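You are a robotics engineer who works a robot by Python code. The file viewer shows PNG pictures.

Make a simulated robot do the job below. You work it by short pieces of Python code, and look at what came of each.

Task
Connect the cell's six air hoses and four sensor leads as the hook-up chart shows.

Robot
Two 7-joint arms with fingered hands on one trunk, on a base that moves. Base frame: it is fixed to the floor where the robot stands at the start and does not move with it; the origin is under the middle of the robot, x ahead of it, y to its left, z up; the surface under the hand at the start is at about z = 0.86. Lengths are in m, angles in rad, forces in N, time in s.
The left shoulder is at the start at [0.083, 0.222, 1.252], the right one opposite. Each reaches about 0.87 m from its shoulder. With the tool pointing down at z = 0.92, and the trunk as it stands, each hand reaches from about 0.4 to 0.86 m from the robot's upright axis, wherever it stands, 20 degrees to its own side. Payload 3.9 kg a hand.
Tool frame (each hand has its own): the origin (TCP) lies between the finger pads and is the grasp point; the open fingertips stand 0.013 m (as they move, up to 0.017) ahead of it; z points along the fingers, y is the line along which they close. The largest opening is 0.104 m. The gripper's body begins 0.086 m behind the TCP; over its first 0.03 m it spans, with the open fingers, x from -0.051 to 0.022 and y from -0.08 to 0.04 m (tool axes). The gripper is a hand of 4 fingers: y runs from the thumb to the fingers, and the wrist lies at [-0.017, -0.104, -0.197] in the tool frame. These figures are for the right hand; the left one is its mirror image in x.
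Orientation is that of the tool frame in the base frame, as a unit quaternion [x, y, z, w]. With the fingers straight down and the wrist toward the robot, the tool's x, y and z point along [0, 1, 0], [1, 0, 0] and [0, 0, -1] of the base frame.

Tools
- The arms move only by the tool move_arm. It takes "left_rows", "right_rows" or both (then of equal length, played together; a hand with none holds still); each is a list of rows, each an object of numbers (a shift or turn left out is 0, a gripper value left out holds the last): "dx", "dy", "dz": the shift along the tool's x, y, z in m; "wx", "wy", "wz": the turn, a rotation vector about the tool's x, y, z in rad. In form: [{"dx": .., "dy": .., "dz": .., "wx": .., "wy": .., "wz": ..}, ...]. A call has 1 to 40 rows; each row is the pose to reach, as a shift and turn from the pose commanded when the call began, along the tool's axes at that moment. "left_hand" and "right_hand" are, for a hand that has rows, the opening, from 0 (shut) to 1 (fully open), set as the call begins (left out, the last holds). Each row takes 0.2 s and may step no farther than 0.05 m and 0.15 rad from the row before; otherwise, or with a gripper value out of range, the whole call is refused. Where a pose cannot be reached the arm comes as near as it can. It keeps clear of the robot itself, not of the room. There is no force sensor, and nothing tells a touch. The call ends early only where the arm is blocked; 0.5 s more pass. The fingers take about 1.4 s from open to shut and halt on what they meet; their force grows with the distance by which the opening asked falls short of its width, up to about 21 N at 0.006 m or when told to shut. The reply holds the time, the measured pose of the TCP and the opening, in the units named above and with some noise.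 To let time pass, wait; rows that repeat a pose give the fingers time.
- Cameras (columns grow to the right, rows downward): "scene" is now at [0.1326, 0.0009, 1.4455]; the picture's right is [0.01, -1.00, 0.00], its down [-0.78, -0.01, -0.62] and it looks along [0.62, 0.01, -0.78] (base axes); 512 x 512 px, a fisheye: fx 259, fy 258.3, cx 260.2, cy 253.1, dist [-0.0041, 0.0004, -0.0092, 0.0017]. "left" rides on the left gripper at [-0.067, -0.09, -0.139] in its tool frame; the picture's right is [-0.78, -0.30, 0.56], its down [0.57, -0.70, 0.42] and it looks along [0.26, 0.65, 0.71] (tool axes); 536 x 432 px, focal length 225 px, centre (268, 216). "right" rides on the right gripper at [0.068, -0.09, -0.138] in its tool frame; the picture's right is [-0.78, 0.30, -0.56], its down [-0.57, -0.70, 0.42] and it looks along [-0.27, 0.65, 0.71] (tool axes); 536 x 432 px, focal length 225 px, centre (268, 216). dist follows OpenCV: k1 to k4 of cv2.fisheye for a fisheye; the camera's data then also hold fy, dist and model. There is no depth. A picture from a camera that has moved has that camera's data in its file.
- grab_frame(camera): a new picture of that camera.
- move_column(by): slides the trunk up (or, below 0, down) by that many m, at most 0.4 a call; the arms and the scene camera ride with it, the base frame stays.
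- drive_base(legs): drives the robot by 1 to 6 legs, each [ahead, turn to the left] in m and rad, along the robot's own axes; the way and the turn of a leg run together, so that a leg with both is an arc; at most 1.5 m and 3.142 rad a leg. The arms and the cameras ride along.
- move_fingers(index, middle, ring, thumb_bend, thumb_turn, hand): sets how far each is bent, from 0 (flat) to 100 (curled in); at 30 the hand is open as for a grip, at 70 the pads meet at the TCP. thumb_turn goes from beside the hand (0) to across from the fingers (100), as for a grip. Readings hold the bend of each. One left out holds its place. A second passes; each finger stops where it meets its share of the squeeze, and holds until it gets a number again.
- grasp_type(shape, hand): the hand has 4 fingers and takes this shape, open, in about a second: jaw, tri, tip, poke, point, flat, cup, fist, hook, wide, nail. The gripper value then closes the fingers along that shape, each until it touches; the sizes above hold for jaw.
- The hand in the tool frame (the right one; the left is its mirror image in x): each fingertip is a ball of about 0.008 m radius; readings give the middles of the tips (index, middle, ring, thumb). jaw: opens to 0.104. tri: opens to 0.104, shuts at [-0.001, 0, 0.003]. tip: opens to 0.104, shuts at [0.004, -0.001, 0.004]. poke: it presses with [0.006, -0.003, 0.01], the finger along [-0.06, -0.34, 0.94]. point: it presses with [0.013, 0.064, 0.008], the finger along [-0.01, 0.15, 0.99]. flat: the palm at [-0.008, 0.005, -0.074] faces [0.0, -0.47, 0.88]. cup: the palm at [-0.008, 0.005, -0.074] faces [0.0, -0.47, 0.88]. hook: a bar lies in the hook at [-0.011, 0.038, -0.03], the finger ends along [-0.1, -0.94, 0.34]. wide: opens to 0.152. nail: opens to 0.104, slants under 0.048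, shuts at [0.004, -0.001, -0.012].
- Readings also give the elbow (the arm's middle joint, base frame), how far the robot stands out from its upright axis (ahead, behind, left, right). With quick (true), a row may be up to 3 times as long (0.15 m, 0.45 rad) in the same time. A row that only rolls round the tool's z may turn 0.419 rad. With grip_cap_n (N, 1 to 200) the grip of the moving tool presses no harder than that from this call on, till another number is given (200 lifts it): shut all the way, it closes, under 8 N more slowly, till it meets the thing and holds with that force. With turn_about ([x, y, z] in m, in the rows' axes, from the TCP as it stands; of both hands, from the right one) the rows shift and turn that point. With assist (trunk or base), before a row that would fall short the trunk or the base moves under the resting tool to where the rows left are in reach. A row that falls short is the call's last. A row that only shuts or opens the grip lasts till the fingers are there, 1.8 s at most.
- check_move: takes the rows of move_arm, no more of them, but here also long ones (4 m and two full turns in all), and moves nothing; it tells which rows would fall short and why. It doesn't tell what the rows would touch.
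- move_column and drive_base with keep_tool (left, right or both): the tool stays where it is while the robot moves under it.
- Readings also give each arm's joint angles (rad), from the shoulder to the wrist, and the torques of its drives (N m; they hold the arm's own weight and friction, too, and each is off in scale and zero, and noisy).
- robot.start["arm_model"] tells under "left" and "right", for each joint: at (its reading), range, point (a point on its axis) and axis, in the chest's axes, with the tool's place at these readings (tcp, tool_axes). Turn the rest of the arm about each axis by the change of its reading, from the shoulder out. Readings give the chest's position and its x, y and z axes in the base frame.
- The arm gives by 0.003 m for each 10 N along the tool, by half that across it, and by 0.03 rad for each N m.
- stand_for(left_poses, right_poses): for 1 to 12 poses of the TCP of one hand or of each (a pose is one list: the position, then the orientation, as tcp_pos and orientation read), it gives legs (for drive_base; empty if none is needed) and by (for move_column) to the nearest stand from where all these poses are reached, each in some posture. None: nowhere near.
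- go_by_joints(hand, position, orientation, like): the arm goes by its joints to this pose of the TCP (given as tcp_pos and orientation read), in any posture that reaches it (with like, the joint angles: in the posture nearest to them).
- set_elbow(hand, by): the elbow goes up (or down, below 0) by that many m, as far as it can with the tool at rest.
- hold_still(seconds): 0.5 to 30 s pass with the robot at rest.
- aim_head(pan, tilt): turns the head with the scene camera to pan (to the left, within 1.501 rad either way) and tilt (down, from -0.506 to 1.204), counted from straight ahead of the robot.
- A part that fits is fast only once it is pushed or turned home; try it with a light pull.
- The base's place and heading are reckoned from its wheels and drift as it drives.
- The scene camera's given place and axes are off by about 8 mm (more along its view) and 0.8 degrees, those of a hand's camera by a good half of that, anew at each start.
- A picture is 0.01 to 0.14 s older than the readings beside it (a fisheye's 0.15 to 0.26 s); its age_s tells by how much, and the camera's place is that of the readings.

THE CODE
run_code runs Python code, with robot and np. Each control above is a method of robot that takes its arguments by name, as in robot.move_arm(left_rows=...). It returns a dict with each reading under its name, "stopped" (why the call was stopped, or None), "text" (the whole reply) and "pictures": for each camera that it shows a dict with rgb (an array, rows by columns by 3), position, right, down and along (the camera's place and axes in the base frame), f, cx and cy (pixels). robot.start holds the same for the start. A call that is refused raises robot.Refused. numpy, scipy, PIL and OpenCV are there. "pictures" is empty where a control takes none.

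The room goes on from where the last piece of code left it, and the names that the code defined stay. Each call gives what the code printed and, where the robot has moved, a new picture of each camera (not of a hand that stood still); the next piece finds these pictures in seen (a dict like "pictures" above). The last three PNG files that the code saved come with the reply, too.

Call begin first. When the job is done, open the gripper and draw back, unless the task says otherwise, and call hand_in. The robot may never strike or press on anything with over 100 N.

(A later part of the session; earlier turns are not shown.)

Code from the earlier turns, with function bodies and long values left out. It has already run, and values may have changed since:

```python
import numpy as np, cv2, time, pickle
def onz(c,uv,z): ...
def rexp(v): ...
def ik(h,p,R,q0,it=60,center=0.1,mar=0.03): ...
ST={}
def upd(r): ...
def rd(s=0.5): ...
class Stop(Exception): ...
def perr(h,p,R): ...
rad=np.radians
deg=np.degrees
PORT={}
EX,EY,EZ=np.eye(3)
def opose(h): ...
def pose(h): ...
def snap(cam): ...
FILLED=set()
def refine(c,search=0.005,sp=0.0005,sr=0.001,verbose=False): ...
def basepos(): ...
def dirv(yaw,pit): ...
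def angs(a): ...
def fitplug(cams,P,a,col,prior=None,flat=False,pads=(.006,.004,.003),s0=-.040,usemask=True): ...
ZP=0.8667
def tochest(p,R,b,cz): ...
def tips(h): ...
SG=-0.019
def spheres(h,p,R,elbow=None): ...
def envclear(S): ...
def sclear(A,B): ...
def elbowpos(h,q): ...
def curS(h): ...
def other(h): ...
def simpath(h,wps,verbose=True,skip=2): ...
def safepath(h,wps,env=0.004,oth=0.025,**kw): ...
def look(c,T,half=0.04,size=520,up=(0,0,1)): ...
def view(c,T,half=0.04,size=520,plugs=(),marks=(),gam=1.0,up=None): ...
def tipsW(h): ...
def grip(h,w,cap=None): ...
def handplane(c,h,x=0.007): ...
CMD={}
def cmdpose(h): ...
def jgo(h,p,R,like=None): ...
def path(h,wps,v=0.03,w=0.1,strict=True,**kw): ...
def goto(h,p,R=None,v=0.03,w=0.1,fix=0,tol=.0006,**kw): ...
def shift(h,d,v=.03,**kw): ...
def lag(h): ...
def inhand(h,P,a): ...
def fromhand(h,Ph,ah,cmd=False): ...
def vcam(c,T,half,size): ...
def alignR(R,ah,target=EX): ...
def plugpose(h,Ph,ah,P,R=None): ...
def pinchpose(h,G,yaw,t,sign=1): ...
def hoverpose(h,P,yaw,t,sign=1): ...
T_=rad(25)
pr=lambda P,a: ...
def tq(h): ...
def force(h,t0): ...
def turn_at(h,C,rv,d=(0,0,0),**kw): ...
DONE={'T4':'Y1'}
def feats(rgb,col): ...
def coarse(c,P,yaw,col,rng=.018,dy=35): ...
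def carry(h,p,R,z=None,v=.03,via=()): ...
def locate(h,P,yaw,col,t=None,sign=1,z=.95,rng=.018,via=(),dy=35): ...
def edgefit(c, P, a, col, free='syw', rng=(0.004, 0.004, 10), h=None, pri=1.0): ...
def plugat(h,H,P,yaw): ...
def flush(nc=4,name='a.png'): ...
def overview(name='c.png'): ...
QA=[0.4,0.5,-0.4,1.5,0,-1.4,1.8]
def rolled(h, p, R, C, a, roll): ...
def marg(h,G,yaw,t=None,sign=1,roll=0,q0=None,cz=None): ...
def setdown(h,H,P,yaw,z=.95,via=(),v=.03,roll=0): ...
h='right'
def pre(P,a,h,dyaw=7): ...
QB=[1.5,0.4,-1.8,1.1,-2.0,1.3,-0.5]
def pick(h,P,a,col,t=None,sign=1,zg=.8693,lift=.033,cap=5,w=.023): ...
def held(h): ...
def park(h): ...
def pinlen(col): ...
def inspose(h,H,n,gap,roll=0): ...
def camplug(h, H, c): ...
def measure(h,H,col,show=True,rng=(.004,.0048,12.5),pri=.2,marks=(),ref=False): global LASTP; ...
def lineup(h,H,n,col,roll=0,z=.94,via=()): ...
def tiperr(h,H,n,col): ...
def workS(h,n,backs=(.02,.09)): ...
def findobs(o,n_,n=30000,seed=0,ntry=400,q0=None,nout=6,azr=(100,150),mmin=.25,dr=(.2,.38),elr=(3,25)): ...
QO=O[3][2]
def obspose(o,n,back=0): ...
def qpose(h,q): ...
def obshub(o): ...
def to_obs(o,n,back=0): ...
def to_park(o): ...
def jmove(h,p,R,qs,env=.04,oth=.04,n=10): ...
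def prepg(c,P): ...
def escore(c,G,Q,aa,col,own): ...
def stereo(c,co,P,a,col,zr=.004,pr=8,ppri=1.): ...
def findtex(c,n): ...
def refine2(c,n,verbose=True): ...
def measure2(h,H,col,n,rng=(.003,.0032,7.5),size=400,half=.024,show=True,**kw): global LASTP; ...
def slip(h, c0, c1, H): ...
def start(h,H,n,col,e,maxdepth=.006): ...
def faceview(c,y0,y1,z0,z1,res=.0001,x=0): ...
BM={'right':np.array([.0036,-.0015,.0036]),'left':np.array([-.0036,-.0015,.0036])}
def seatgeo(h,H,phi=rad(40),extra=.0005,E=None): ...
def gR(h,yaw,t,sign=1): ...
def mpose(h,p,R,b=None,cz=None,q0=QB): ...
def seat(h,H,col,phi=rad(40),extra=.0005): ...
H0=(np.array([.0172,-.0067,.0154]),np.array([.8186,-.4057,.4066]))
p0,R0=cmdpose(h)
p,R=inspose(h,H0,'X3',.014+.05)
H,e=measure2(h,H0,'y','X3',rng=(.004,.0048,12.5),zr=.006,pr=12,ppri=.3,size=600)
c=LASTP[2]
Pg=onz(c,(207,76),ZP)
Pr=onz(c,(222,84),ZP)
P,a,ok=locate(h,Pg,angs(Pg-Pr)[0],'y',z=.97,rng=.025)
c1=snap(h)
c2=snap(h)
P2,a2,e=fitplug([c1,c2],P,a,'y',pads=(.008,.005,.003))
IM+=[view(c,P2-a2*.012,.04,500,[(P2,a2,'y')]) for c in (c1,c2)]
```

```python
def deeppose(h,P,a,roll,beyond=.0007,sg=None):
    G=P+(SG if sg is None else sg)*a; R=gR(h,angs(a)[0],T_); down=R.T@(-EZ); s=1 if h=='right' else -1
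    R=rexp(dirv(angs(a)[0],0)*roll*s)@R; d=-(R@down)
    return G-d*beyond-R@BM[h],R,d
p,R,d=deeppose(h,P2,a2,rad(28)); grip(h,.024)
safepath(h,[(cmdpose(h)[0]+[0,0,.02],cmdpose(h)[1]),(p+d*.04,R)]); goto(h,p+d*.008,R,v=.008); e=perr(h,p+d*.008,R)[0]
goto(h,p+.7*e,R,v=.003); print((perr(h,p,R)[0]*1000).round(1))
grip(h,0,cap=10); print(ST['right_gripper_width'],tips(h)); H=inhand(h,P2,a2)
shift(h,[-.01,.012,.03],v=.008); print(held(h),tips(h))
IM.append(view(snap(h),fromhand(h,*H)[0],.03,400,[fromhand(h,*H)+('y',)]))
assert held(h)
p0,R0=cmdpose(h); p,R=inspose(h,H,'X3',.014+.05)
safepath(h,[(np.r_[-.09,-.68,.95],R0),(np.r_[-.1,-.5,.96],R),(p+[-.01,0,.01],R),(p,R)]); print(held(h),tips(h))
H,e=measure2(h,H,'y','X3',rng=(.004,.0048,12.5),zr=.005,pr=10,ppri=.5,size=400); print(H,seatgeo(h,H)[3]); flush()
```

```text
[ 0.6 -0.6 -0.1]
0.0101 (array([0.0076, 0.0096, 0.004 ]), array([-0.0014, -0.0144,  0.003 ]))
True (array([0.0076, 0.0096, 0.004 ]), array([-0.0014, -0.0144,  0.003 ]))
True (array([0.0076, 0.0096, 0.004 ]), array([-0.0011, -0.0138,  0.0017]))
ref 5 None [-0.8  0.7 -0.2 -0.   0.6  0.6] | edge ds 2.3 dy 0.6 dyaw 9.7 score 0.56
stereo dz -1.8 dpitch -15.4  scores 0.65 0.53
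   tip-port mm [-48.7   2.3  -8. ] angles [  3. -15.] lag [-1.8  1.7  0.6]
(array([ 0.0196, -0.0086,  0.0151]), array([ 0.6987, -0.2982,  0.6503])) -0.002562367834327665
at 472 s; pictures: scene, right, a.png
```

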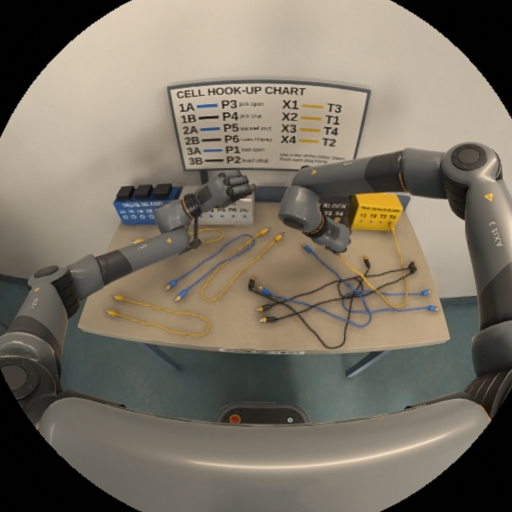

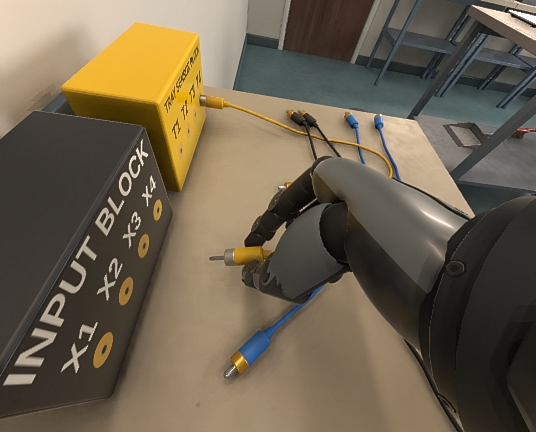

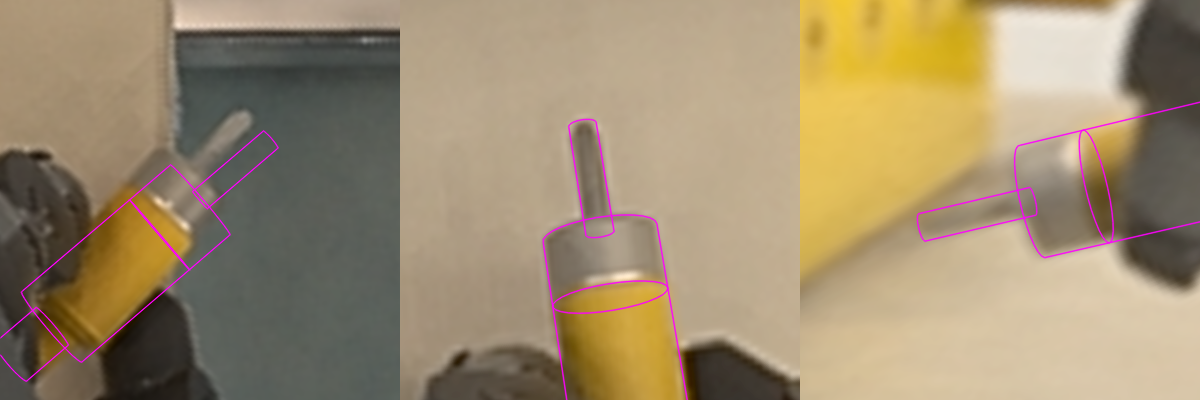

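```python
def approach(h,H,n,col,roll=0,gaps=(.03,.012,.004)):
    L=pinlen(col)
    goto(h,*inspose(h,H,n,L+gaps[0],roll),v=.008)
    H,e=measure2(h,H,col,n,zr=.002,pr=4,show=False)
    p,R=inspose(h,H,n,L+gaps[1],roll); bias=LASTP[0]-fromhand(h,*H,cmd=True)[0]
    goto(h,p-bias*[1,.8,.8],R,v=.004)
    H1,e=measure2(h,H,col,n,zr=.001,pr=2,ppri=3,show=False)
    H=((H[0]+H1[0])/2,(H[1]+H1[1])/np.linalg.norm(H[1]+H1[1]))
    shift(h,[-gaps[2]-e[0],-.7*e[1],-.7*e[2]],v=.002)
    H1,e=measure2(h,H,col,n,zr=.001,pr=2,ppri=3)
    return H,e
H,e=approach(h,H,'X3','y'); print(H,seatgeo(h,H)[3],envclear(curS(h)).round(3)); flush()
```

```text
ref 5 None [ 0.3  0.3 -1.3  1.6  0.3 -0.1] | edge ds 0.0 dy 0.1 dyaw 0.1 score 0.49
stereo dz 0.6 dpitch -1.5  scores 0.54 0.66
   tip-port mm [-28.8   1.3  -0.9] angles [-0.6 -1.1] lag [-0.1 -0.3 -0.9]
ref 5 None [-0.5  0.7 -0.2 -0.2  0.4  0.6] | edge ds 0.4 dy -0.0 dyaw 1.5 score 0.42
stereo dz -0.9 dpitch 1.2  scores 0.47 0.52
   tip-port mm [-11.5   0.4   0.6] angles [1.7 1.5] lag [-0.8 -0.4 -0.4]
ref 4 None [-0.2  0.4  0.2  0.5  0.1 -0.1] | edge ds 0.2 dy -0.0 dyaw 0.8 score 0.44
stereo dz -1.1 dpitch 0.6  scores 0.49 0.55
   tip-port mm [-4.5 -0.6 -1.2] angles [1.4 1.5] lag [-0.8 -0.5  1. ]
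(array([ 0.0197, -0.009 ,  0.0152]), array([ 0.6862, -0.3017,  0.6619])) -0.002960146425813411 [0.028 0.024 0.045 0.063 0.08  0.048 0.027 0.04  0.032 0.04  0.059 0.059 0.075 0.098 0.12  0.092 0.168 0.216 0.262 0.299 0.325]
at 475 s; pictures: scene, right, a.png
```

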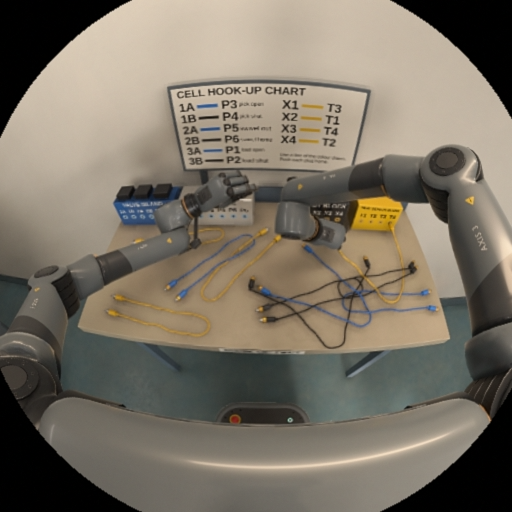

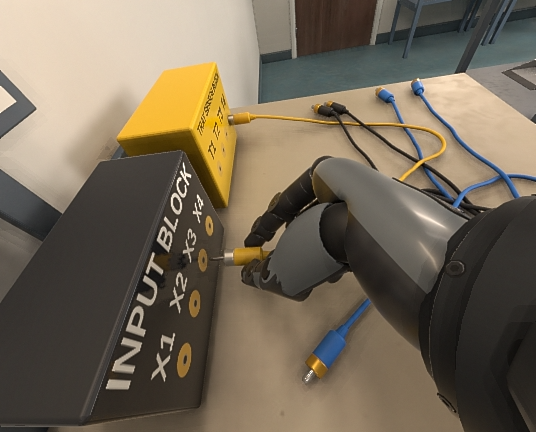

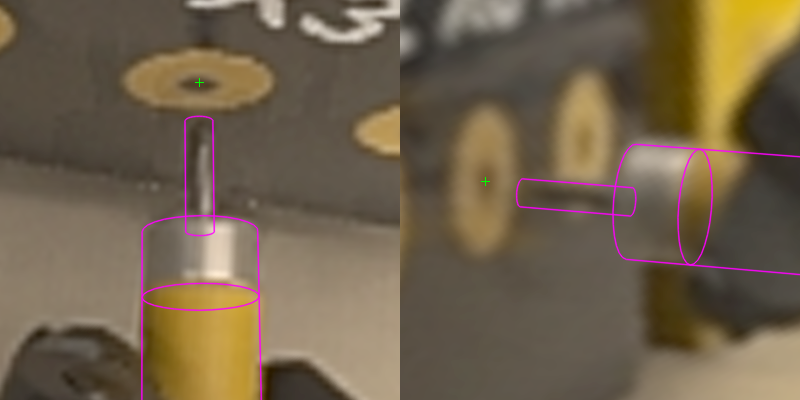

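```python
def push(h,H,n,col,e,cap=18,corr=.7,fmax=21):
    L=pinlen(col); x0=fromhand(h,*H)[0][0]; c0=snap(h)
    shift(h,[.002,-corr*e[1],-corr*e[2]],v=.002); t0=tq(h); lag0=lag(h)[0]; g=L-e[0]-.002; nh=0
    for i in range(16):
        step=.003 if g>L-.003 or g>.002 else .0025
        shift(h,[step,0,0],v=.002)
        if cap and g-step<L-.001: grip(h,0,cap=cap); cap=None
        c=snap(h); s=slip(h,c0,c,H); gp=g; g=L-e[0]-(fromhand(h,*H)[0][0]-x0-s[0]); F=force(h,t0)
        print(' gap %.1f slip %.1f %.1f (%.2f)'%(g*1000,s[0]*1000,s[1]*1000,s[2]),'lag',lag(h),'F',F)
        if s[2]<.5 or abs(s[1])>.003: print('plug moved'); break
        if g>L-.003 and (F[0]>5 or s[0]>.002): print('blocked at the mouth'); break
        if g<.0015 and gp-g<.0009: nh+=1
        if nh>=2 or (nh and F[0]>16) or F[0]>fmax or s[0]>.0058: break
    c=refine2(c,n,False); co=refine(snap(other(h)))
    for cc in (c,co): IM.append(view(cc,PORT[n]-[.012,0,0],.026,400,[(PORT[n],EX,col)],gam=.75))
    return g,t0
g,t0=push(h,H,'X3','y',e); flush()
```

```text
gap 13.7 slip 0.0 0.0 (0.99) lag [-0.6  0.6  1.4] F [ 0.2 -0.1  0.2]
 gap 11.8 slip 0.8 0.6 (0.98) lag [-0.2 -0.8 -0.8] F [1.7 0.2 0.2]
 gap 9.2 slip 1.3 0.6 (0.97) lag [-0.4  0.4 -0.3] F [ 3.4  1.4 -0.3]
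 gap 6.3 slip 2.0 1.0 (0.97) lag [-1.   0.6 -0.1] F [ 3.7  2.8 -0.4]
 gap 5.6 slip 2.5 0.9 (0.97) lag [ 0.8  0.8 -1.1] F [ 8.6  2.8 -0.2]
 gap 7.0 slip 2.9 0.8 (0.97) lag [ 4.8  0.7 -0.2] F [12.3  2.7 -0.2]
 gap 4.9 slip 3.3 0.5 (0.97) lag [ 5.4 -0.5  0.4] F [14.3  1.6 -0.8]
 gap 1.5 slip 3.1 0.2 (0.94) lag [ 5.2 -0.7 -1.2] F [14.1  1.4 -2.1]
 gap 1.5 slip 3.1 0.3 (0.94) lag [ 7.6 -0.7 -1.4] F [14.9  1.1  0. ]
 gap 0.7 slip 3.6 -0.2 (0.95) lag [ 8.9 -0.9  0.3] F [18.5  0.2 -0.8]
at 484 s; pictures: scene, right, a.png
```

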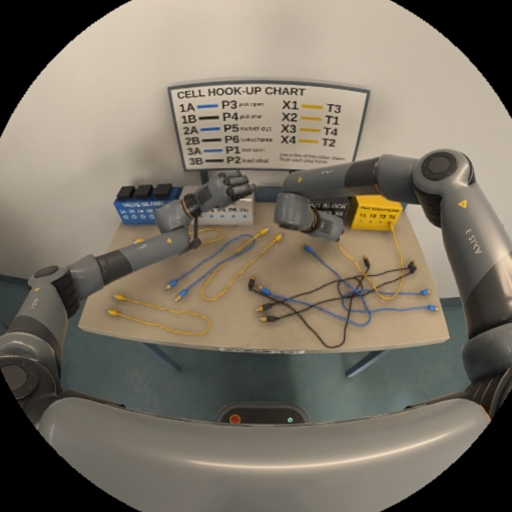

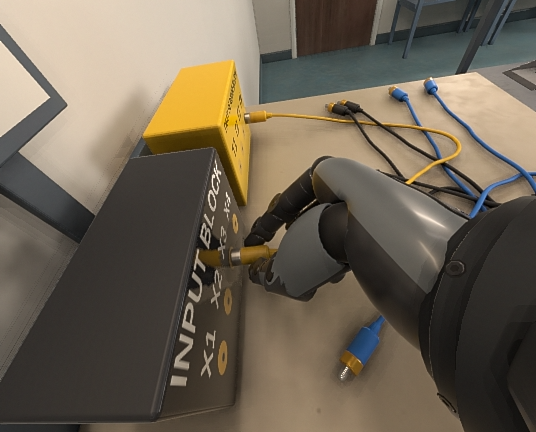

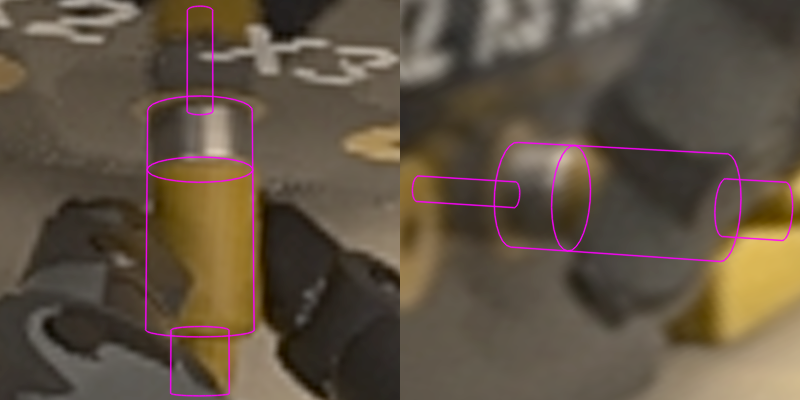

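```python
def release(h,H,n,col,t0,w=.021,side=0):
    shift(h,[-max(lag(h)[0],0)/1000-.001,0,0],v=.004); x0=pose(h)[0][0]; F0=force(h,t0)
    shift(h,[-.004,0,0],v=.002); print('pull F',force(h,t0),'from',F0,'moved %.1f'%((pose(h)[0][0]-x0)*1000))
    shift(h,[.003,0,0],v=.003)
    grip(h,w); shift(h,[-.004,side,.012],v=.005); shift(h,[-.012,0,.016],v=.012); shift(h,[-.04,0,.004])
    FILLED.add(n); c=refine2(snap(h),n,False)
    P,a=edgefit(c,PORT[n],EX,col,rng=(.003,.0008,2.5),pri=.1); print(n,'collar gap mm %.1f'%(-P[0]*1000))
    IM.append(view(c,PORT[n]-[.012,0,0],.026,400,[(PORT[n],EX,col)],gam=.75))
release(h,H,'X3','y',t0); DONE['X3']='Y1'
to_park('right'); to_park('left'); flush(); overview()
```

```text
pull F [-4.1  0.7 -0.3] from [ 1.5  0.  -1.2] moved -0.7
edge ds 1.5 dy -0.9 dyaw 3.0 score 0.47
X3 collar gap mm -1.5
at 504 s; pictures: scene, right, left, a.png, c.png
```

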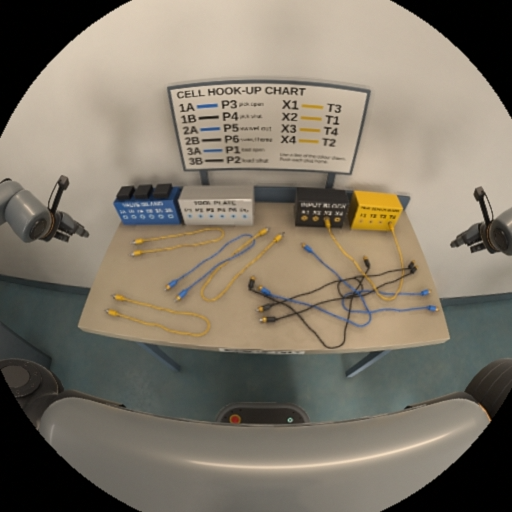

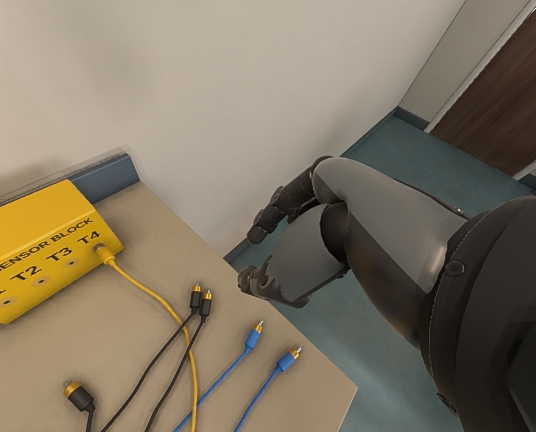

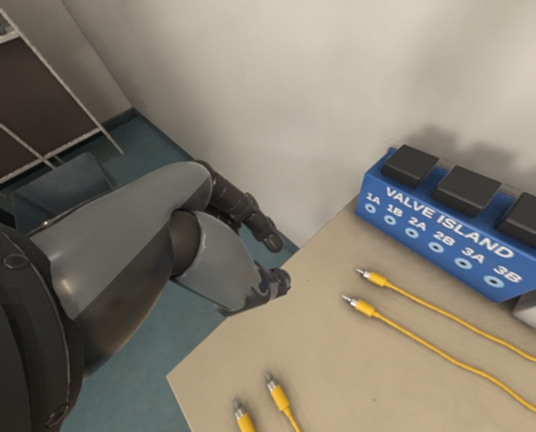

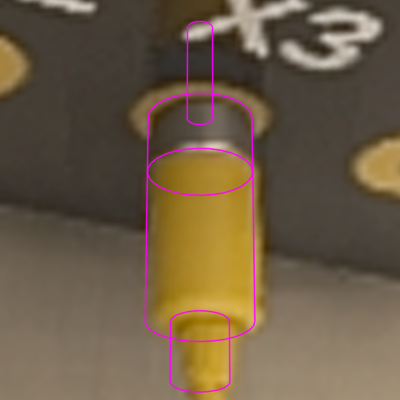

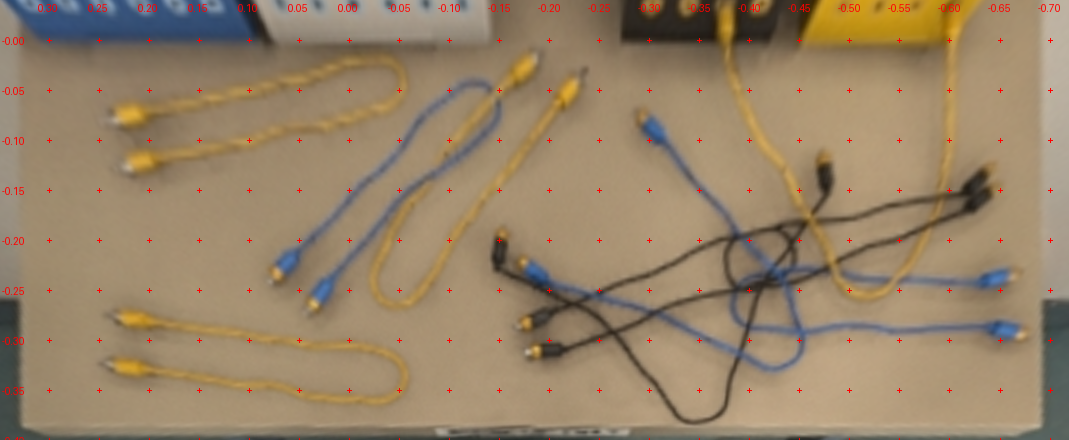

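```python
def seatpose(h,G,yaw,roll):
    G=np.array(G); p,R,d=deeppose(h,G-SG*dirv(yaw,0),dirv(yaw,0),roll); return p,R
for hh,opts in [('right',[('Tr',[.016,-.598,.972],0,25),('Pr',[.016,-.137,.972],0,25),('Pr',[.016,-.137,.972],0,38),('Xr',[.016,-.418,.972],0,18),('Xl',[.016,-.272,.972],0,-22),('Xf',[.003,-.35,.972],90,-22),('Pf',[.003,-.1,.972],90,-22)]),
                ('left',[('Xl',[.016,-.272,.972],0,25),('Xl',[.016,-.272,.972],0,38),('Pr',[.016,-.137,.972],0,-22),('Pf',[.003,-.05,.972],-90,-22),('Pf',[.003,.03,.972],-90,-22),('tab',[-.12,.327,.867],0,25)])]:
    for nm,G,yw,ro in opts:
        p,R=seatpose(hh,G,rad(yw),rad(ro)); print(hh,nm,yw,ro,[mpose(hh,p,R,cz=cz) for cz in (1.19,1.234)],'A',mpose(hh,p,R,q0=QA),'env %.3f'%envclear(spheres(hh,p,R))[2:].min())
for nm,G,yw in [('Y2a',(-.05,-.218),-37),('Y2b',(-.028,-.172),-42),('trail',(-.1,0),90),('trail',(-.1,.08),90),('B1',(-.225,.065),142),('B1',(-.255,.03),148),('K3',(-.28,-.185),115),('K3',(-.31,-.2),95),('B2a',(-.23,-.187),50)]:
    print(nm,'right B',marg('right',G,rad(yw),q0=QB),'A',marg('right',G,rad(yw)),'| left B',marg('left',G,rad(yw),q0=QB),'A',marg('left',G,rad(yw)),'| left rev B',marg('left',G,rad(yw),t=0,sign=-1,q0=QB),'A',marg('left',G,rad(yw),t=0,sign=-1))
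```

```text
right Tr 0 25 ['0.72(q4 1.0)', '0.79(q4 1.0)'] A 0.24(q4 1.2) env 0.024
right Pr 0 25 ['0.47(q4 0.5)', '0.42(q4 0.5)'] A 0.17(q4 0.7) env 0.023
right Pr 0 38 ['0.67(q4 0.7)', '0.67(q4 0.7)'] A 0.19(q4 1.0) env 0.022
right Xr 0 18 ['0.60(q4 1.1)', '0.65(q4 1.1)'] A 0.17(q4 1.2) env 0.010
right Xl 0 -22 ['0.18(q4 0.3)', '-'] A 0.12(q4 0.4) env 0.024
right Xf 90 -22 ['0.36(q4 1.7)', '0.25(q4 1.7)'] A 0.73(q4 1.8) env 0.013
right Pf 90 -22 ['0.39(q4 1.4)', '0.31(q4 1.4)'] A 0.66(q4 1.4) env 0.016
left Xl 0 25 ['-', '-'] A 0.06(q4 0.5) env 0.024
left Xl 0 38 ['0.50(q4 0.5)', '0.45(q4 0.5)'] A 0.12(q4 0.8) env 0.023
left Pr 0 -22 ['-', '-'] A - env 0.024
left Pf -90 -22 ['0.36(q4 1.7)', '0.24(q4 1.7)'] A 0.78(q4 1.7) env 0.013
left Pf -90 -22 ['0.55(q4 1.6)', '0.44(q4 1.6)'] A 0.77(q4 1.7) env 0.003
left tab 0 25 ['1.01(q4 1.3)', '1.08(q4 1.2)'] A 0.43(q4 1.5) env 0.013
Y2a right B 0 A 0 | left B 0.62 A 0.36 | left rev B 0 A 0
Y2b right B 0 A 0 | left B 0.73 A 0.46 | left rev B 0 A 0
trail right B 0.59 A 0.51 | left B 0 A 0 | left rev B 0.58 A 0.63
trail right B 0.3 A 0.31 | left B 0 A 0 | left rev B 0.59 A 0.65
B1 right B 0.64 A 0.59 | left B 0.5 A 0 | left rev B 0.56 A 0.22
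B1 right B 0.29 A 0.69 | left B 0.62 A 0.54 | left rev B 0.52 A 0.15
K3 right B 0.29 A 0.25 | left B 0.54 A 0 | left rev B 0.59 A 0.19
K3 right B 0.13 A 0.21 | left B 0.48 A 0 | left rev B 0.56 A 0.34
B2a right B 0.56 A 0.38 | left B 0.29 A 0 | left rev B 0.43 A 0.4
at 504 s; pictures: none, as the robot has not moved
```

```python
r=upd(robot.move_column(by=-0.03)); print(ST['chest position'],pose('right')[0])
for hh in ('left','right'): CMD[hh]=(CMD[hh][0]+[0,0,opose(hh)[0][2]-CMD[hh][0][2]],CMD[hh][1])
for G in [(-.055,-.217),(-.03,-.172)]:
    print([(w,marg('right',G,rad(w),q0=QB),marg('right',G,rad(w),t=rad(35),q0=QB)) for w in (-40,-30,-20,-10,0)])
print(lag('left'),lag('right'))
```

```text
[0.1274, -0.1609, 1.2111] [-0.2019 -0.6611  1.0222]
[(-40, 0, 0), (-30, 0, 0), (-20, 0.21, 0.28), (-10, 0.34, 0.37), (0, 0.43, 0.46)]
[(-40, 0, 0), (-30, 0, 0), (-20, 0, 0), (-10, 0, 0), (0, 0.22, 0.37)]
[ 0.4 -0.2  0. ] [-1.8 -1.8  0. ]
at 505 s; pictures: scene, right, left
```

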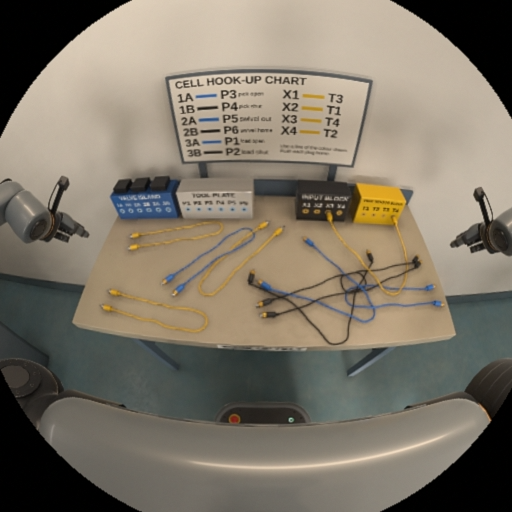

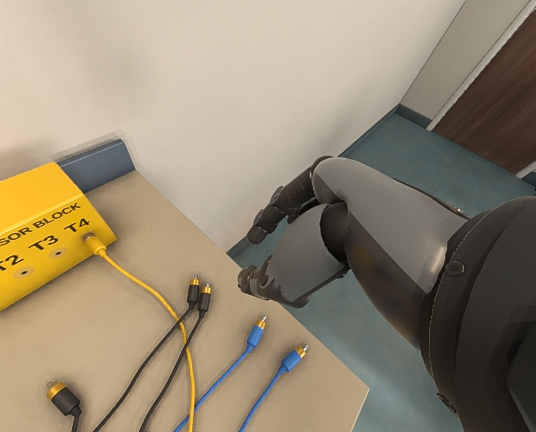

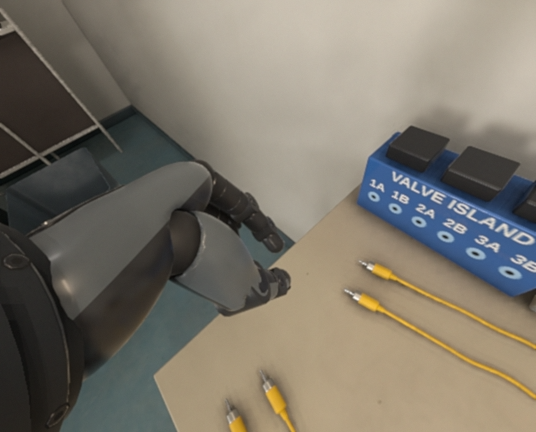

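```python
CMD['right']=opose('right')
h='left'; upd(robot.grasp_type(shape='tip',hand=h)); grip(h,.026); print(tips(h))
P,a,ok=locate(h,[-.04,-.226],rad(-37),'y',z=.98); assert ok
H=pick(h,P,a,'y',zg=.8692); print(held(h)); flush()
```

```text
(array([-0.009 ,  0.02  ,  0.0047]), array([-0.0001, -0.0216,  0.0037]))
located [-0.041  -0.2266] yaw -39.7 coarse 0.027 fit 0.065 moved 1.2 mm
down [-1.7 -0.2  0.4] closed 0.0085 up 0.0056 0.0256
edge ds 1.4 dy -0.4 dyaw -5.7 score 0.43
H (array([-0.0174, -0.0094,  0.0145]), array([-0.8255, -0.3851,  0.4126]))
True
at 519 s; pictures: scene, left, a.png
```

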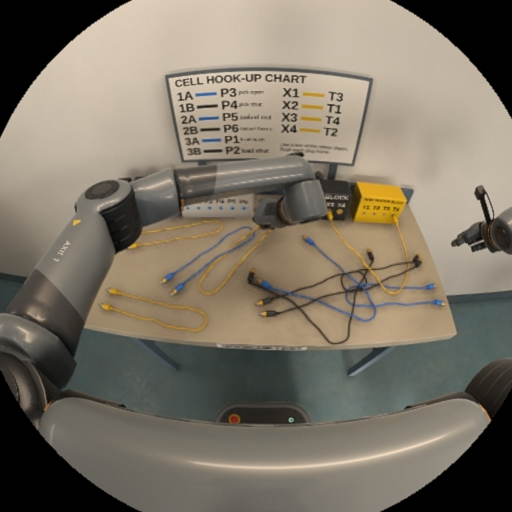

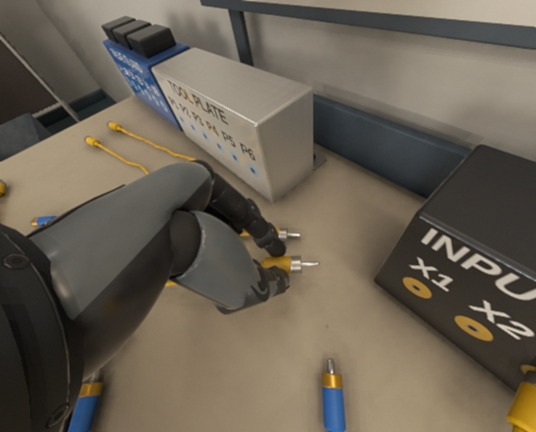

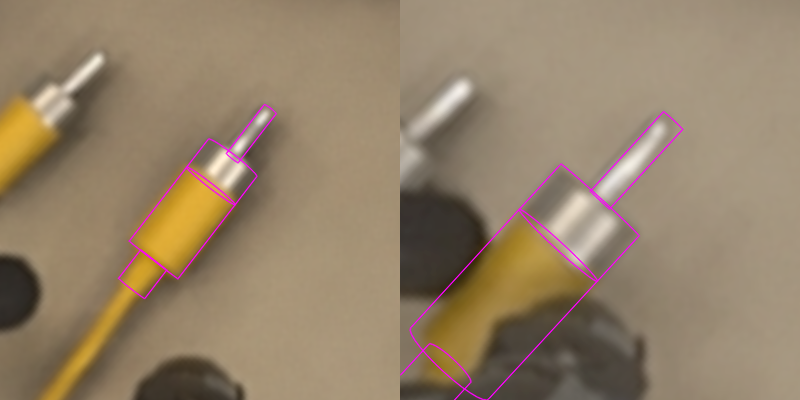

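```python
setdown(h,H,[-.095,-.245],rad(-12),z=None)
to_park('left')
h='right'
P,a,ok=locate(h,[-.095,-.247],rad(-18),'y',z=.98); assert ok
H=pick(h,P,a,'y',zg=.8692); print(held(h)); flush()
```

```text
held True
located [-0.0975 -0.2554] yaw -38.1 coarse 0.032 fit 0.065 moved 1.3 mm
down [ 0.5 -0.4 -0.7] closed 0.0079 up 0.0068 0.0248
edge ds -0.6 dy 0.7 dyaw 2.4 score 0.52
H (array([ 0.0168, -0.0077,  0.0153]), array([ 0.846 , -0.3278,  0.4204]))
True
at 540 s; pictures: scene, right, left, a.png
```

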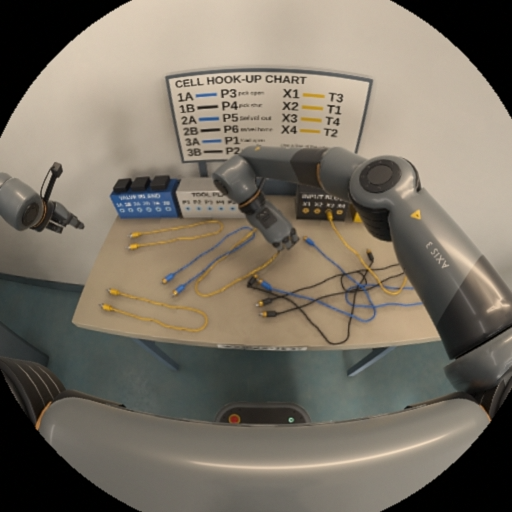

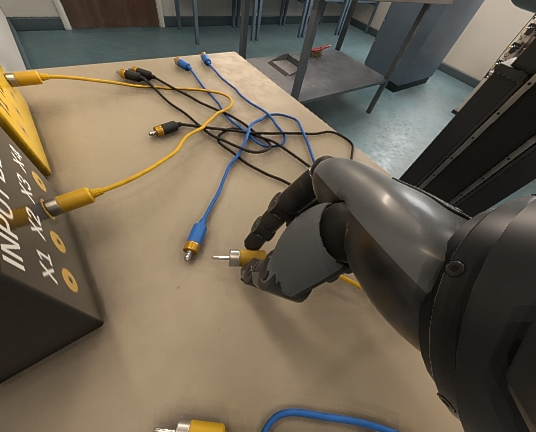

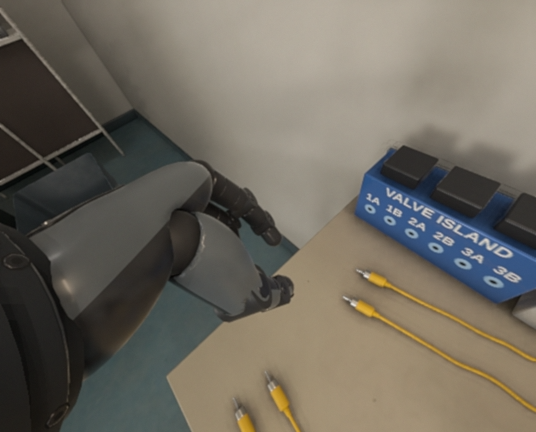

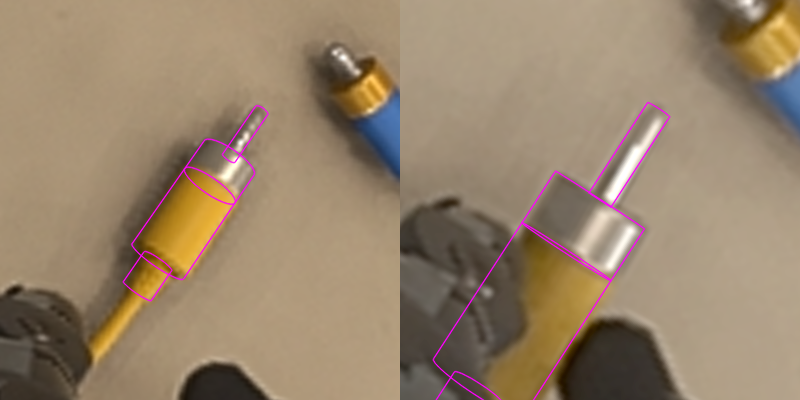

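```python
EDGES={'Tr':np.array([.016,-.6007,.965]),'Pr':np.array([.016,-.1395,.965]),'Xl':np.array([.016,-.2687,.965])}
def seat(h,H,col,edge,phi=rad(38),extra=.001,z=None,via=()):
    E=EDGES[edge]; p,R,d,off,H2=seatgeo(h,H,phi,extra,E); off+=extra
    p0,R0=cmdpose(h)
    safepath(h,list(via)+[(p+[-.07,0,0]+d*.025,R),(p+d*.022,R)]); assert held(h)
    goto(h,p+d*(off+.004),R,v=.006); e=perr(h,p+d*(off+.004),R)[0]
    goto(h,cmdpose(h)[0]+.8*e-d*.002,R,v=.002); t0=tq(h); c0=snap(h); l0=-lag(h)@d
    shift(h,-d*.003,v=.0015); grip(h,0,cap=2); print('off %.1f'%(off*1000),tips(h))
    for i in range(8):
        e=perr(h,p,R)[0]; rem=-e@d; c=snap(h); s=slip(h,c0,c,H); F=force(h,t0)
        print('  rem %.1f'%(rem*1000),'lat',((e-d*(e@d))*1000).round(1),'lag %.1f'%(-lag(h)@d),'F',F,'slip %.1f %.1f (%.2f)'%(s[0]*1000,s[1]*1000,s[2]),ST[h+'_gripper_width'])
        if rem<.001 or -lag(h)@d-l0>10 or np.linalg.norm(F)>17: break
        shift(h,-d*min(rem,.002)+.3*(e-d*(e@d)),v=.0015)
    IM.append(view(c,E+[.008,0,0],.03,400,[fromhand(h,*H2)+(col,)],[E]))
    ok=rem<.0022
    if ok: shift(h,d*max(-lag(h)@d-l0-1.5,0)/1000,v=.002); grip(h,0,cap=10); print('firm',ST[h+'_gripper_width'],tips(h))
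    else: grip(h,0,cap=5)
    shift(h,d*.02,v=.006); print('off edge',ok,ST[h+'_gripper_width'],tips(h))
    IM.append(view(snap(h),fromhand(h,*H2)[0],.03,400,[fromhand(h,*H2)+(col,)]))
    return (H2 if ok else H),ok
p0,R0=cmdpose(h)
H,ok=seat(h,H,'y','Pr',via=[(p0+[0,0,.05],R0)]); flush()
```

```text
off 5.6 (array([0.0089, 0.0096, 0.0044]), array([-0.0003, -0.0137,  0.0032]))
  rem 5.7 lat [0.3 0.8 0.6] lag 0.2 F [ 0.1  2.4 -4.2] slip 0.0 -0.6 (0.96) 0.0059
  rem 5.0 lat [0.5 0.6 0.5] lag 1.4 F [ 0.5  4.2 -6.2] slip -0.0 -0.8 (0.99) 0.0052
  rem 5.1 lat [0.1 0.8 0.6] lag 3.5 F [ 1.1  5.9 -7.2] slip 0.2 -1.1 (0.96) 0.0071
  rem 0.9 lat [-1.5  2.1  1.6] lag 1.4 F [ 1.4  5.7 -2.7] slip 0.5 -3.3 (0.90) 0.0071
firm 0.0081 (array([0.0082, 0.011 , 0.0052]), array([ 0.    , -0.0115,  0.0021]))
off edge True 0.0089 (array([0.0082, 0.0101, 0.004 ]), array([-0.0002, -0.0147,  0.0033]))
at 550 s; pictures: scene, right, a.png
```

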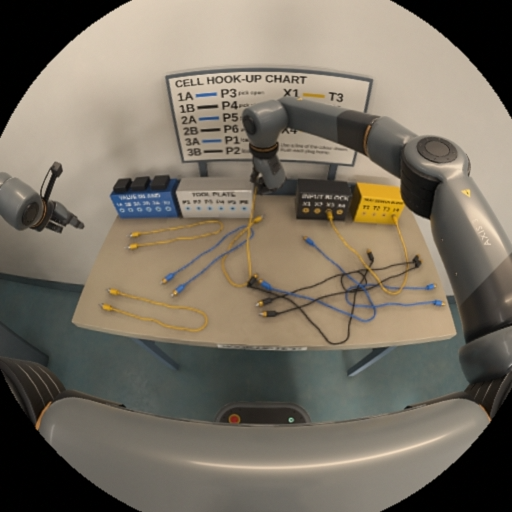

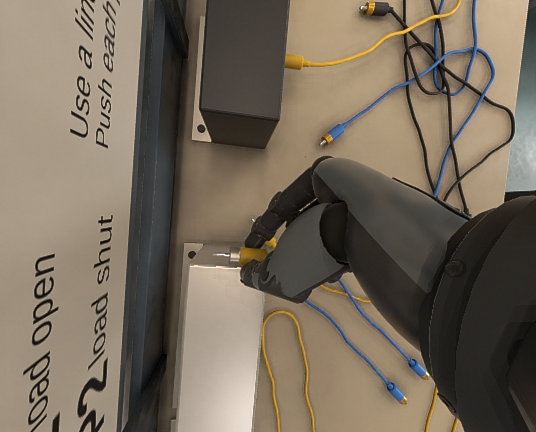

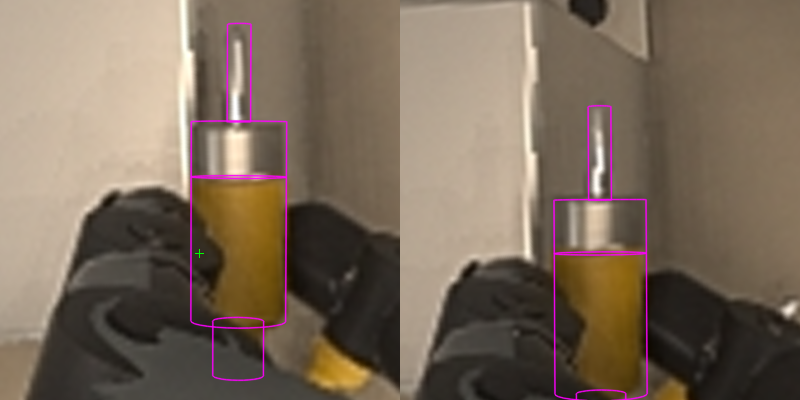

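```python
def toport(h,H,n,col,roll=0,via=(),zc=.985,obs=True,back=0):
    L=pinlen(col); p0,R0=cmdpose(h); p,R=inspose(h,H,n,L+.05,roll)
    wps=[(np.r_[p0[0]-.08,p0[1],max(p0[2],zc)],R0)]+list(via)+[(np.r_[-.11,p[1],zc],R),(p+[-.01,0,.015],R),(p,R)]
    safepath(h,wps,v=.025); assert held(h)
    if obs: to_obs(other(h),n,back)
    H,e=measure2(h,H,col,n,rng=(.004,.004,10),zr=.004,pr=10,ppri=.5); print(H,'depth off %.1f'%(seatgeo(h,H)[3]*1000))
    return H
H=toport(h,H,'T3','y',roll=rad(-10))
H,e=approach(h,H,'T3','y',roll=rad(-10)); flush()
```

```text
sim left: env 0.158 other 0.327 jmar 0.43 err 0.0000 [ 0.81  1.58 -1.3   1.76  0.68  1.21  0.29]
left hand would fall short: row 9 (row 9: joint 4, 5 at its end (1 is at the shoulder); short by 0.008 m and 2.007 rad; another posture of the arm reaches the last pose; with assist the robot looks for a place from which the rows are in reach)
Traceback (most recent call last):
  File "code94", line 5, in toport
    if obs: to_obs(other(h),n,back)
            ~~~~~~^^^^^^^^^^^^^^^^^
  File "code68", line 16, in to_obs
    if np.linalg.norm(rlog(cmdpose(o)[1].T@Ro))>.3: jmove(o,*obshub(o),QO)
                                                    ~~~~~^^^^^^^^^^^^^^^^^
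  File "code69", line 5, in jmove
    safepath(h,wps,env=env,oth=oth,v=.04,w=.14)
    ~~~~~~~~^^^^^^^^^^^^^^^^^^^^^^^^^^^^^^^^^^^
  File "code30", line 11, in safepath
    simpath(h,wps); print(t); raise Stop('path refused')
                              ^^^^^^^^^^^^^^^^^^^^^^^^^^
Stop: path refused
at 556 s; pictures: scene, right
```

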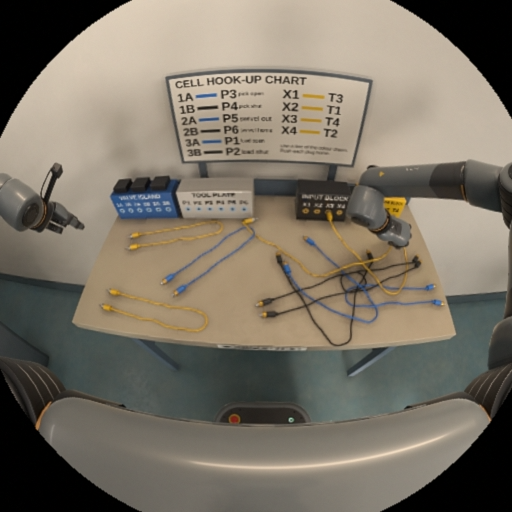

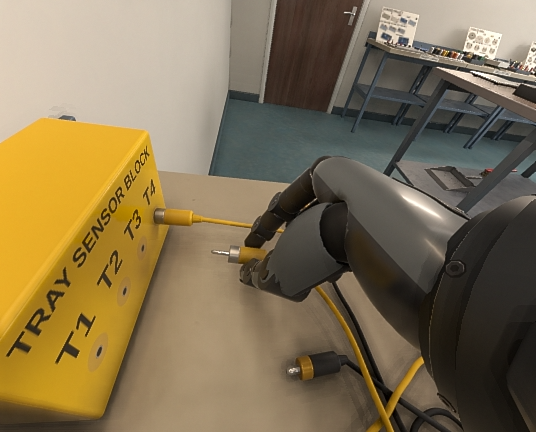

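```python
def jmove(h,p,R,qs,env=.04,oth=.04,n=3):
    q,e,m=ik(h,*tochest(p,R,basepos(),ST['chest position'][2]),qs,center=.03); assert e<1e-3,('no ik',e)
    q0=np.array(ST[h+'_joint angles']); OS=curS(other(h)); mc=mo=1
    for k in np.linspace(0,1,25):
        qq=q0+(q-q0)*k; S=spheres(h,*qpose(h,qq),elbowpos(h,qq)); mc=min(mc,envclear(S).min()); mo=min(mo,sclear(S,OS))
    if mc<env or mo<oth: print('jmove',h,'env %.3f other %.3f'%(mc,mo),q.round(2)); raise Stop('jmove refused')
    for k in np.linspace(0,1,n+1)[1:]:
        qq=q0+(q-q0)*k; jgo(h,*(qpose(h,qq) if k<1 else (p,R)),like=qq)
    if np.abs(np.array(ST[h+'_joint angles'])-q).max()>.8: print('posture differs',q.round(2),ST[h+'_joint angles'])
print(ST['left_joint angles'])
to_obs('left','T3'); print(ST['left_joint angles'])
H,e=measure2(h,H,'y','T3',rng=(.004,.004,10),zr=.004,pr=10,ppri=.5); print(H,'depth off %.1f'%(seatgeo(h,H)[3]*1000))
H,e=approach(h,H,'T3','y',roll=rad(-10)); flush()
```

```text
[1.766, 2.147, -1.859, 2.049, -1.939, 0.991, -1.445]
Traceback (most recent call last):
  File "code95", line 11, in <module>
    to_obs('left','T3'); print(ST['left_joint angles'])
    ~~~~~~^^^^^^^^^^^^^
  File "code68", line 16, in to_obs
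    if np.linalg.norm(rlog(cmdpose(o)[1].T@Ro))>.3: jmove(o,*obshub(o),QO)
                                                    ~~~~~^^^^^^^^^^^^^^^^^
  File "code95", line 8, in jmove
    qq=q0+(q-q0)*k; jgo(h,*(qpose(h,qq) if k<1 else (p,R)),like=qq)
                    ~~~^^^^^^^^^^^^^^^^^^^^^^^^^^^^^^^^^^^^^^^^^^^^
Refused: it found no way there; nothing moved
at 560 s; pictures: scene, left
```

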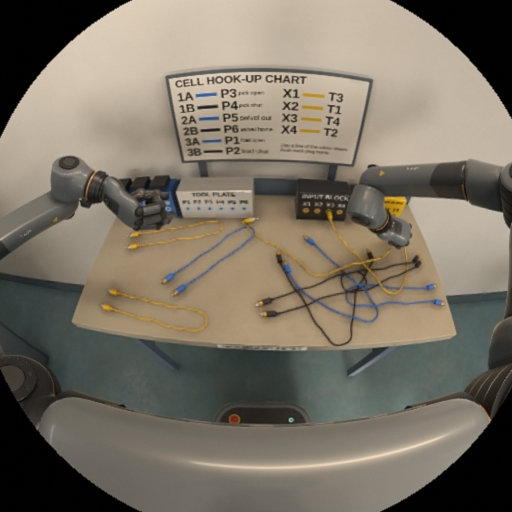

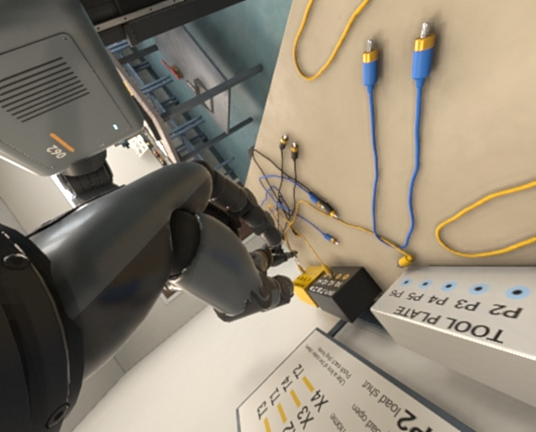

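```python
rd(); print(ST['left_joint angles'],pose('left')[0],ST['left_elbow'])
def jrows(h,p,R,qs,env=.04,oth=.04,n=8):
    q,e,m=ik(h,*tochest(p,R,basepos(),ST['chest position'][2]),qs,center=.03); assert e<1e-3,('no ik',e)
    q0=np.array(ST[h+'_joint angles']); print('target',q.round(2))
    wps=[qpose(h,q0+(q-q0)*k) for k in np.linspace(0,1,n+1)[1:-1]]+[(p,R)]
    safepath(h,wps,env=env,oth=oth,v=.04,w=.14)
try:
    jrows('left',*obshub('left'),QO); print(ST['left_joint angles'])
except Stop as ex: print(ex)
```

```text
[0.887, 1.665, -1.161, 1.813, -0.353, 1.075, -0.173] [-0.172   0.0223  1.0693] [0.122, 0.3635, 1.2541]
target [ 0.41  1.44 -0.77  1.71  0.44  1.12  0.47]
[0.661, 1.539, -1.101, 1.738, 0.604, 1.176, 0.354]
at 564 s; pictures: scene, left
```

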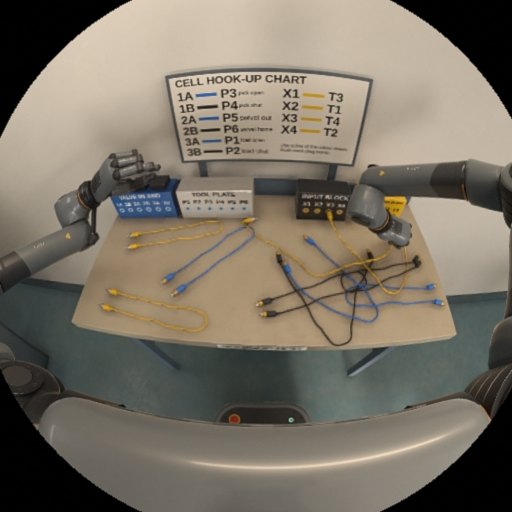

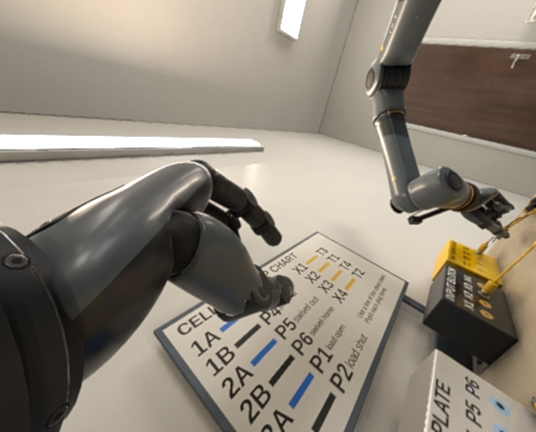

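```python
def jmove(h,p,R,qs,env=.04,oth=.04):
    q,e,m=ik(h,*tochest(p,R,basepos(),ST['chest position'][2]),qs,center=.03); assert e<1e-3,('no ik',e)
    for left in (3,2,1):
        q0=np.array(ST[h+'_joint angles']); q1=q0+(q-q0)/left
        wps=[qpose(h,q0+(q1-q0)*k) for k in (.2,.4,.6,.8)]+[qpose(h,q1) if left>1 else (p,R)]
        safepath(h,wps,env=env,oth=oth,v=.04,w=.14)
    if np.abs(np.array(ST[h+'_joint angles'])-q).max()>.8: print('posture differs',q.round(2),ST[h+'_joint angles'])
to_obs('left','T3'); print(ST['left_joint angles'])
H,e=measure2(h,H,'y','T3',rng=(.004,.004,10),zr=.004,pr=10,ppri=.5); print(H,'depth off %.1f'%(seatgeo(h,H)[3]*1000))
H,e=approach(h,H,'T3','y',roll=rad(-10)); flush()
```

```text
[0.965, 0.494, -1.255, 1.288, 0.668, 0.653, -0.031]
ref 2 None [ 0.7 -0.6 -0.1 -0.2 -0.4  0.1] | edge ds 0.6 dy -0.3 dyaw -3.3 score 0.57
stereo dz 0.4 dpitch 4.6  scores 0.63 0.67
   tip-port mm [-48.5   0.2   0.1] angles [-1.   4.4] lag [ 0.  -1.6  1.9]
(array([ 0.0206, -0.0075,  0.0101]), array([ 0.8845, -0.305 ,  0.353 ])) depth off -0.2
ref 2 0.67 [-1.   0.7  1.2  0.2 -0.1 -1.1] | edge ds -0.2 dy -0.2 dyaw 0.7 score 0.56
stereo dz -1.1 dpitch -0.7  scores 0.64 0.71
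   tip-port mm [-30.6   0.6  -2.4] angles [ 0.2 -0.6] lag [-0.6  0.1  1.5]
no refs 0.47
edge ds -0.3 dy 0.2 dyaw -0.5 score 0.51
stereo dz 1.8 dpitch -1.1  scores 0.57 0.70
   tip-port mm [-12.    0.9  -0. ] angles [-1.  -1.2] lag [ 0.6 -0.8  2.2]
no refs 0.34
edge ds -0.2 dy 0.0 dyaw 0.0 score 0.47
stereo dz -0.3 dpitch -0.6  scores 0.53 0.51
   tip-port mm [-3.8 -1.4 -1. ] angles [-1.  -1.1] lag [-0.2  0.1  1.4]
at 571 s; pictures: scene, right, left, a.png
```

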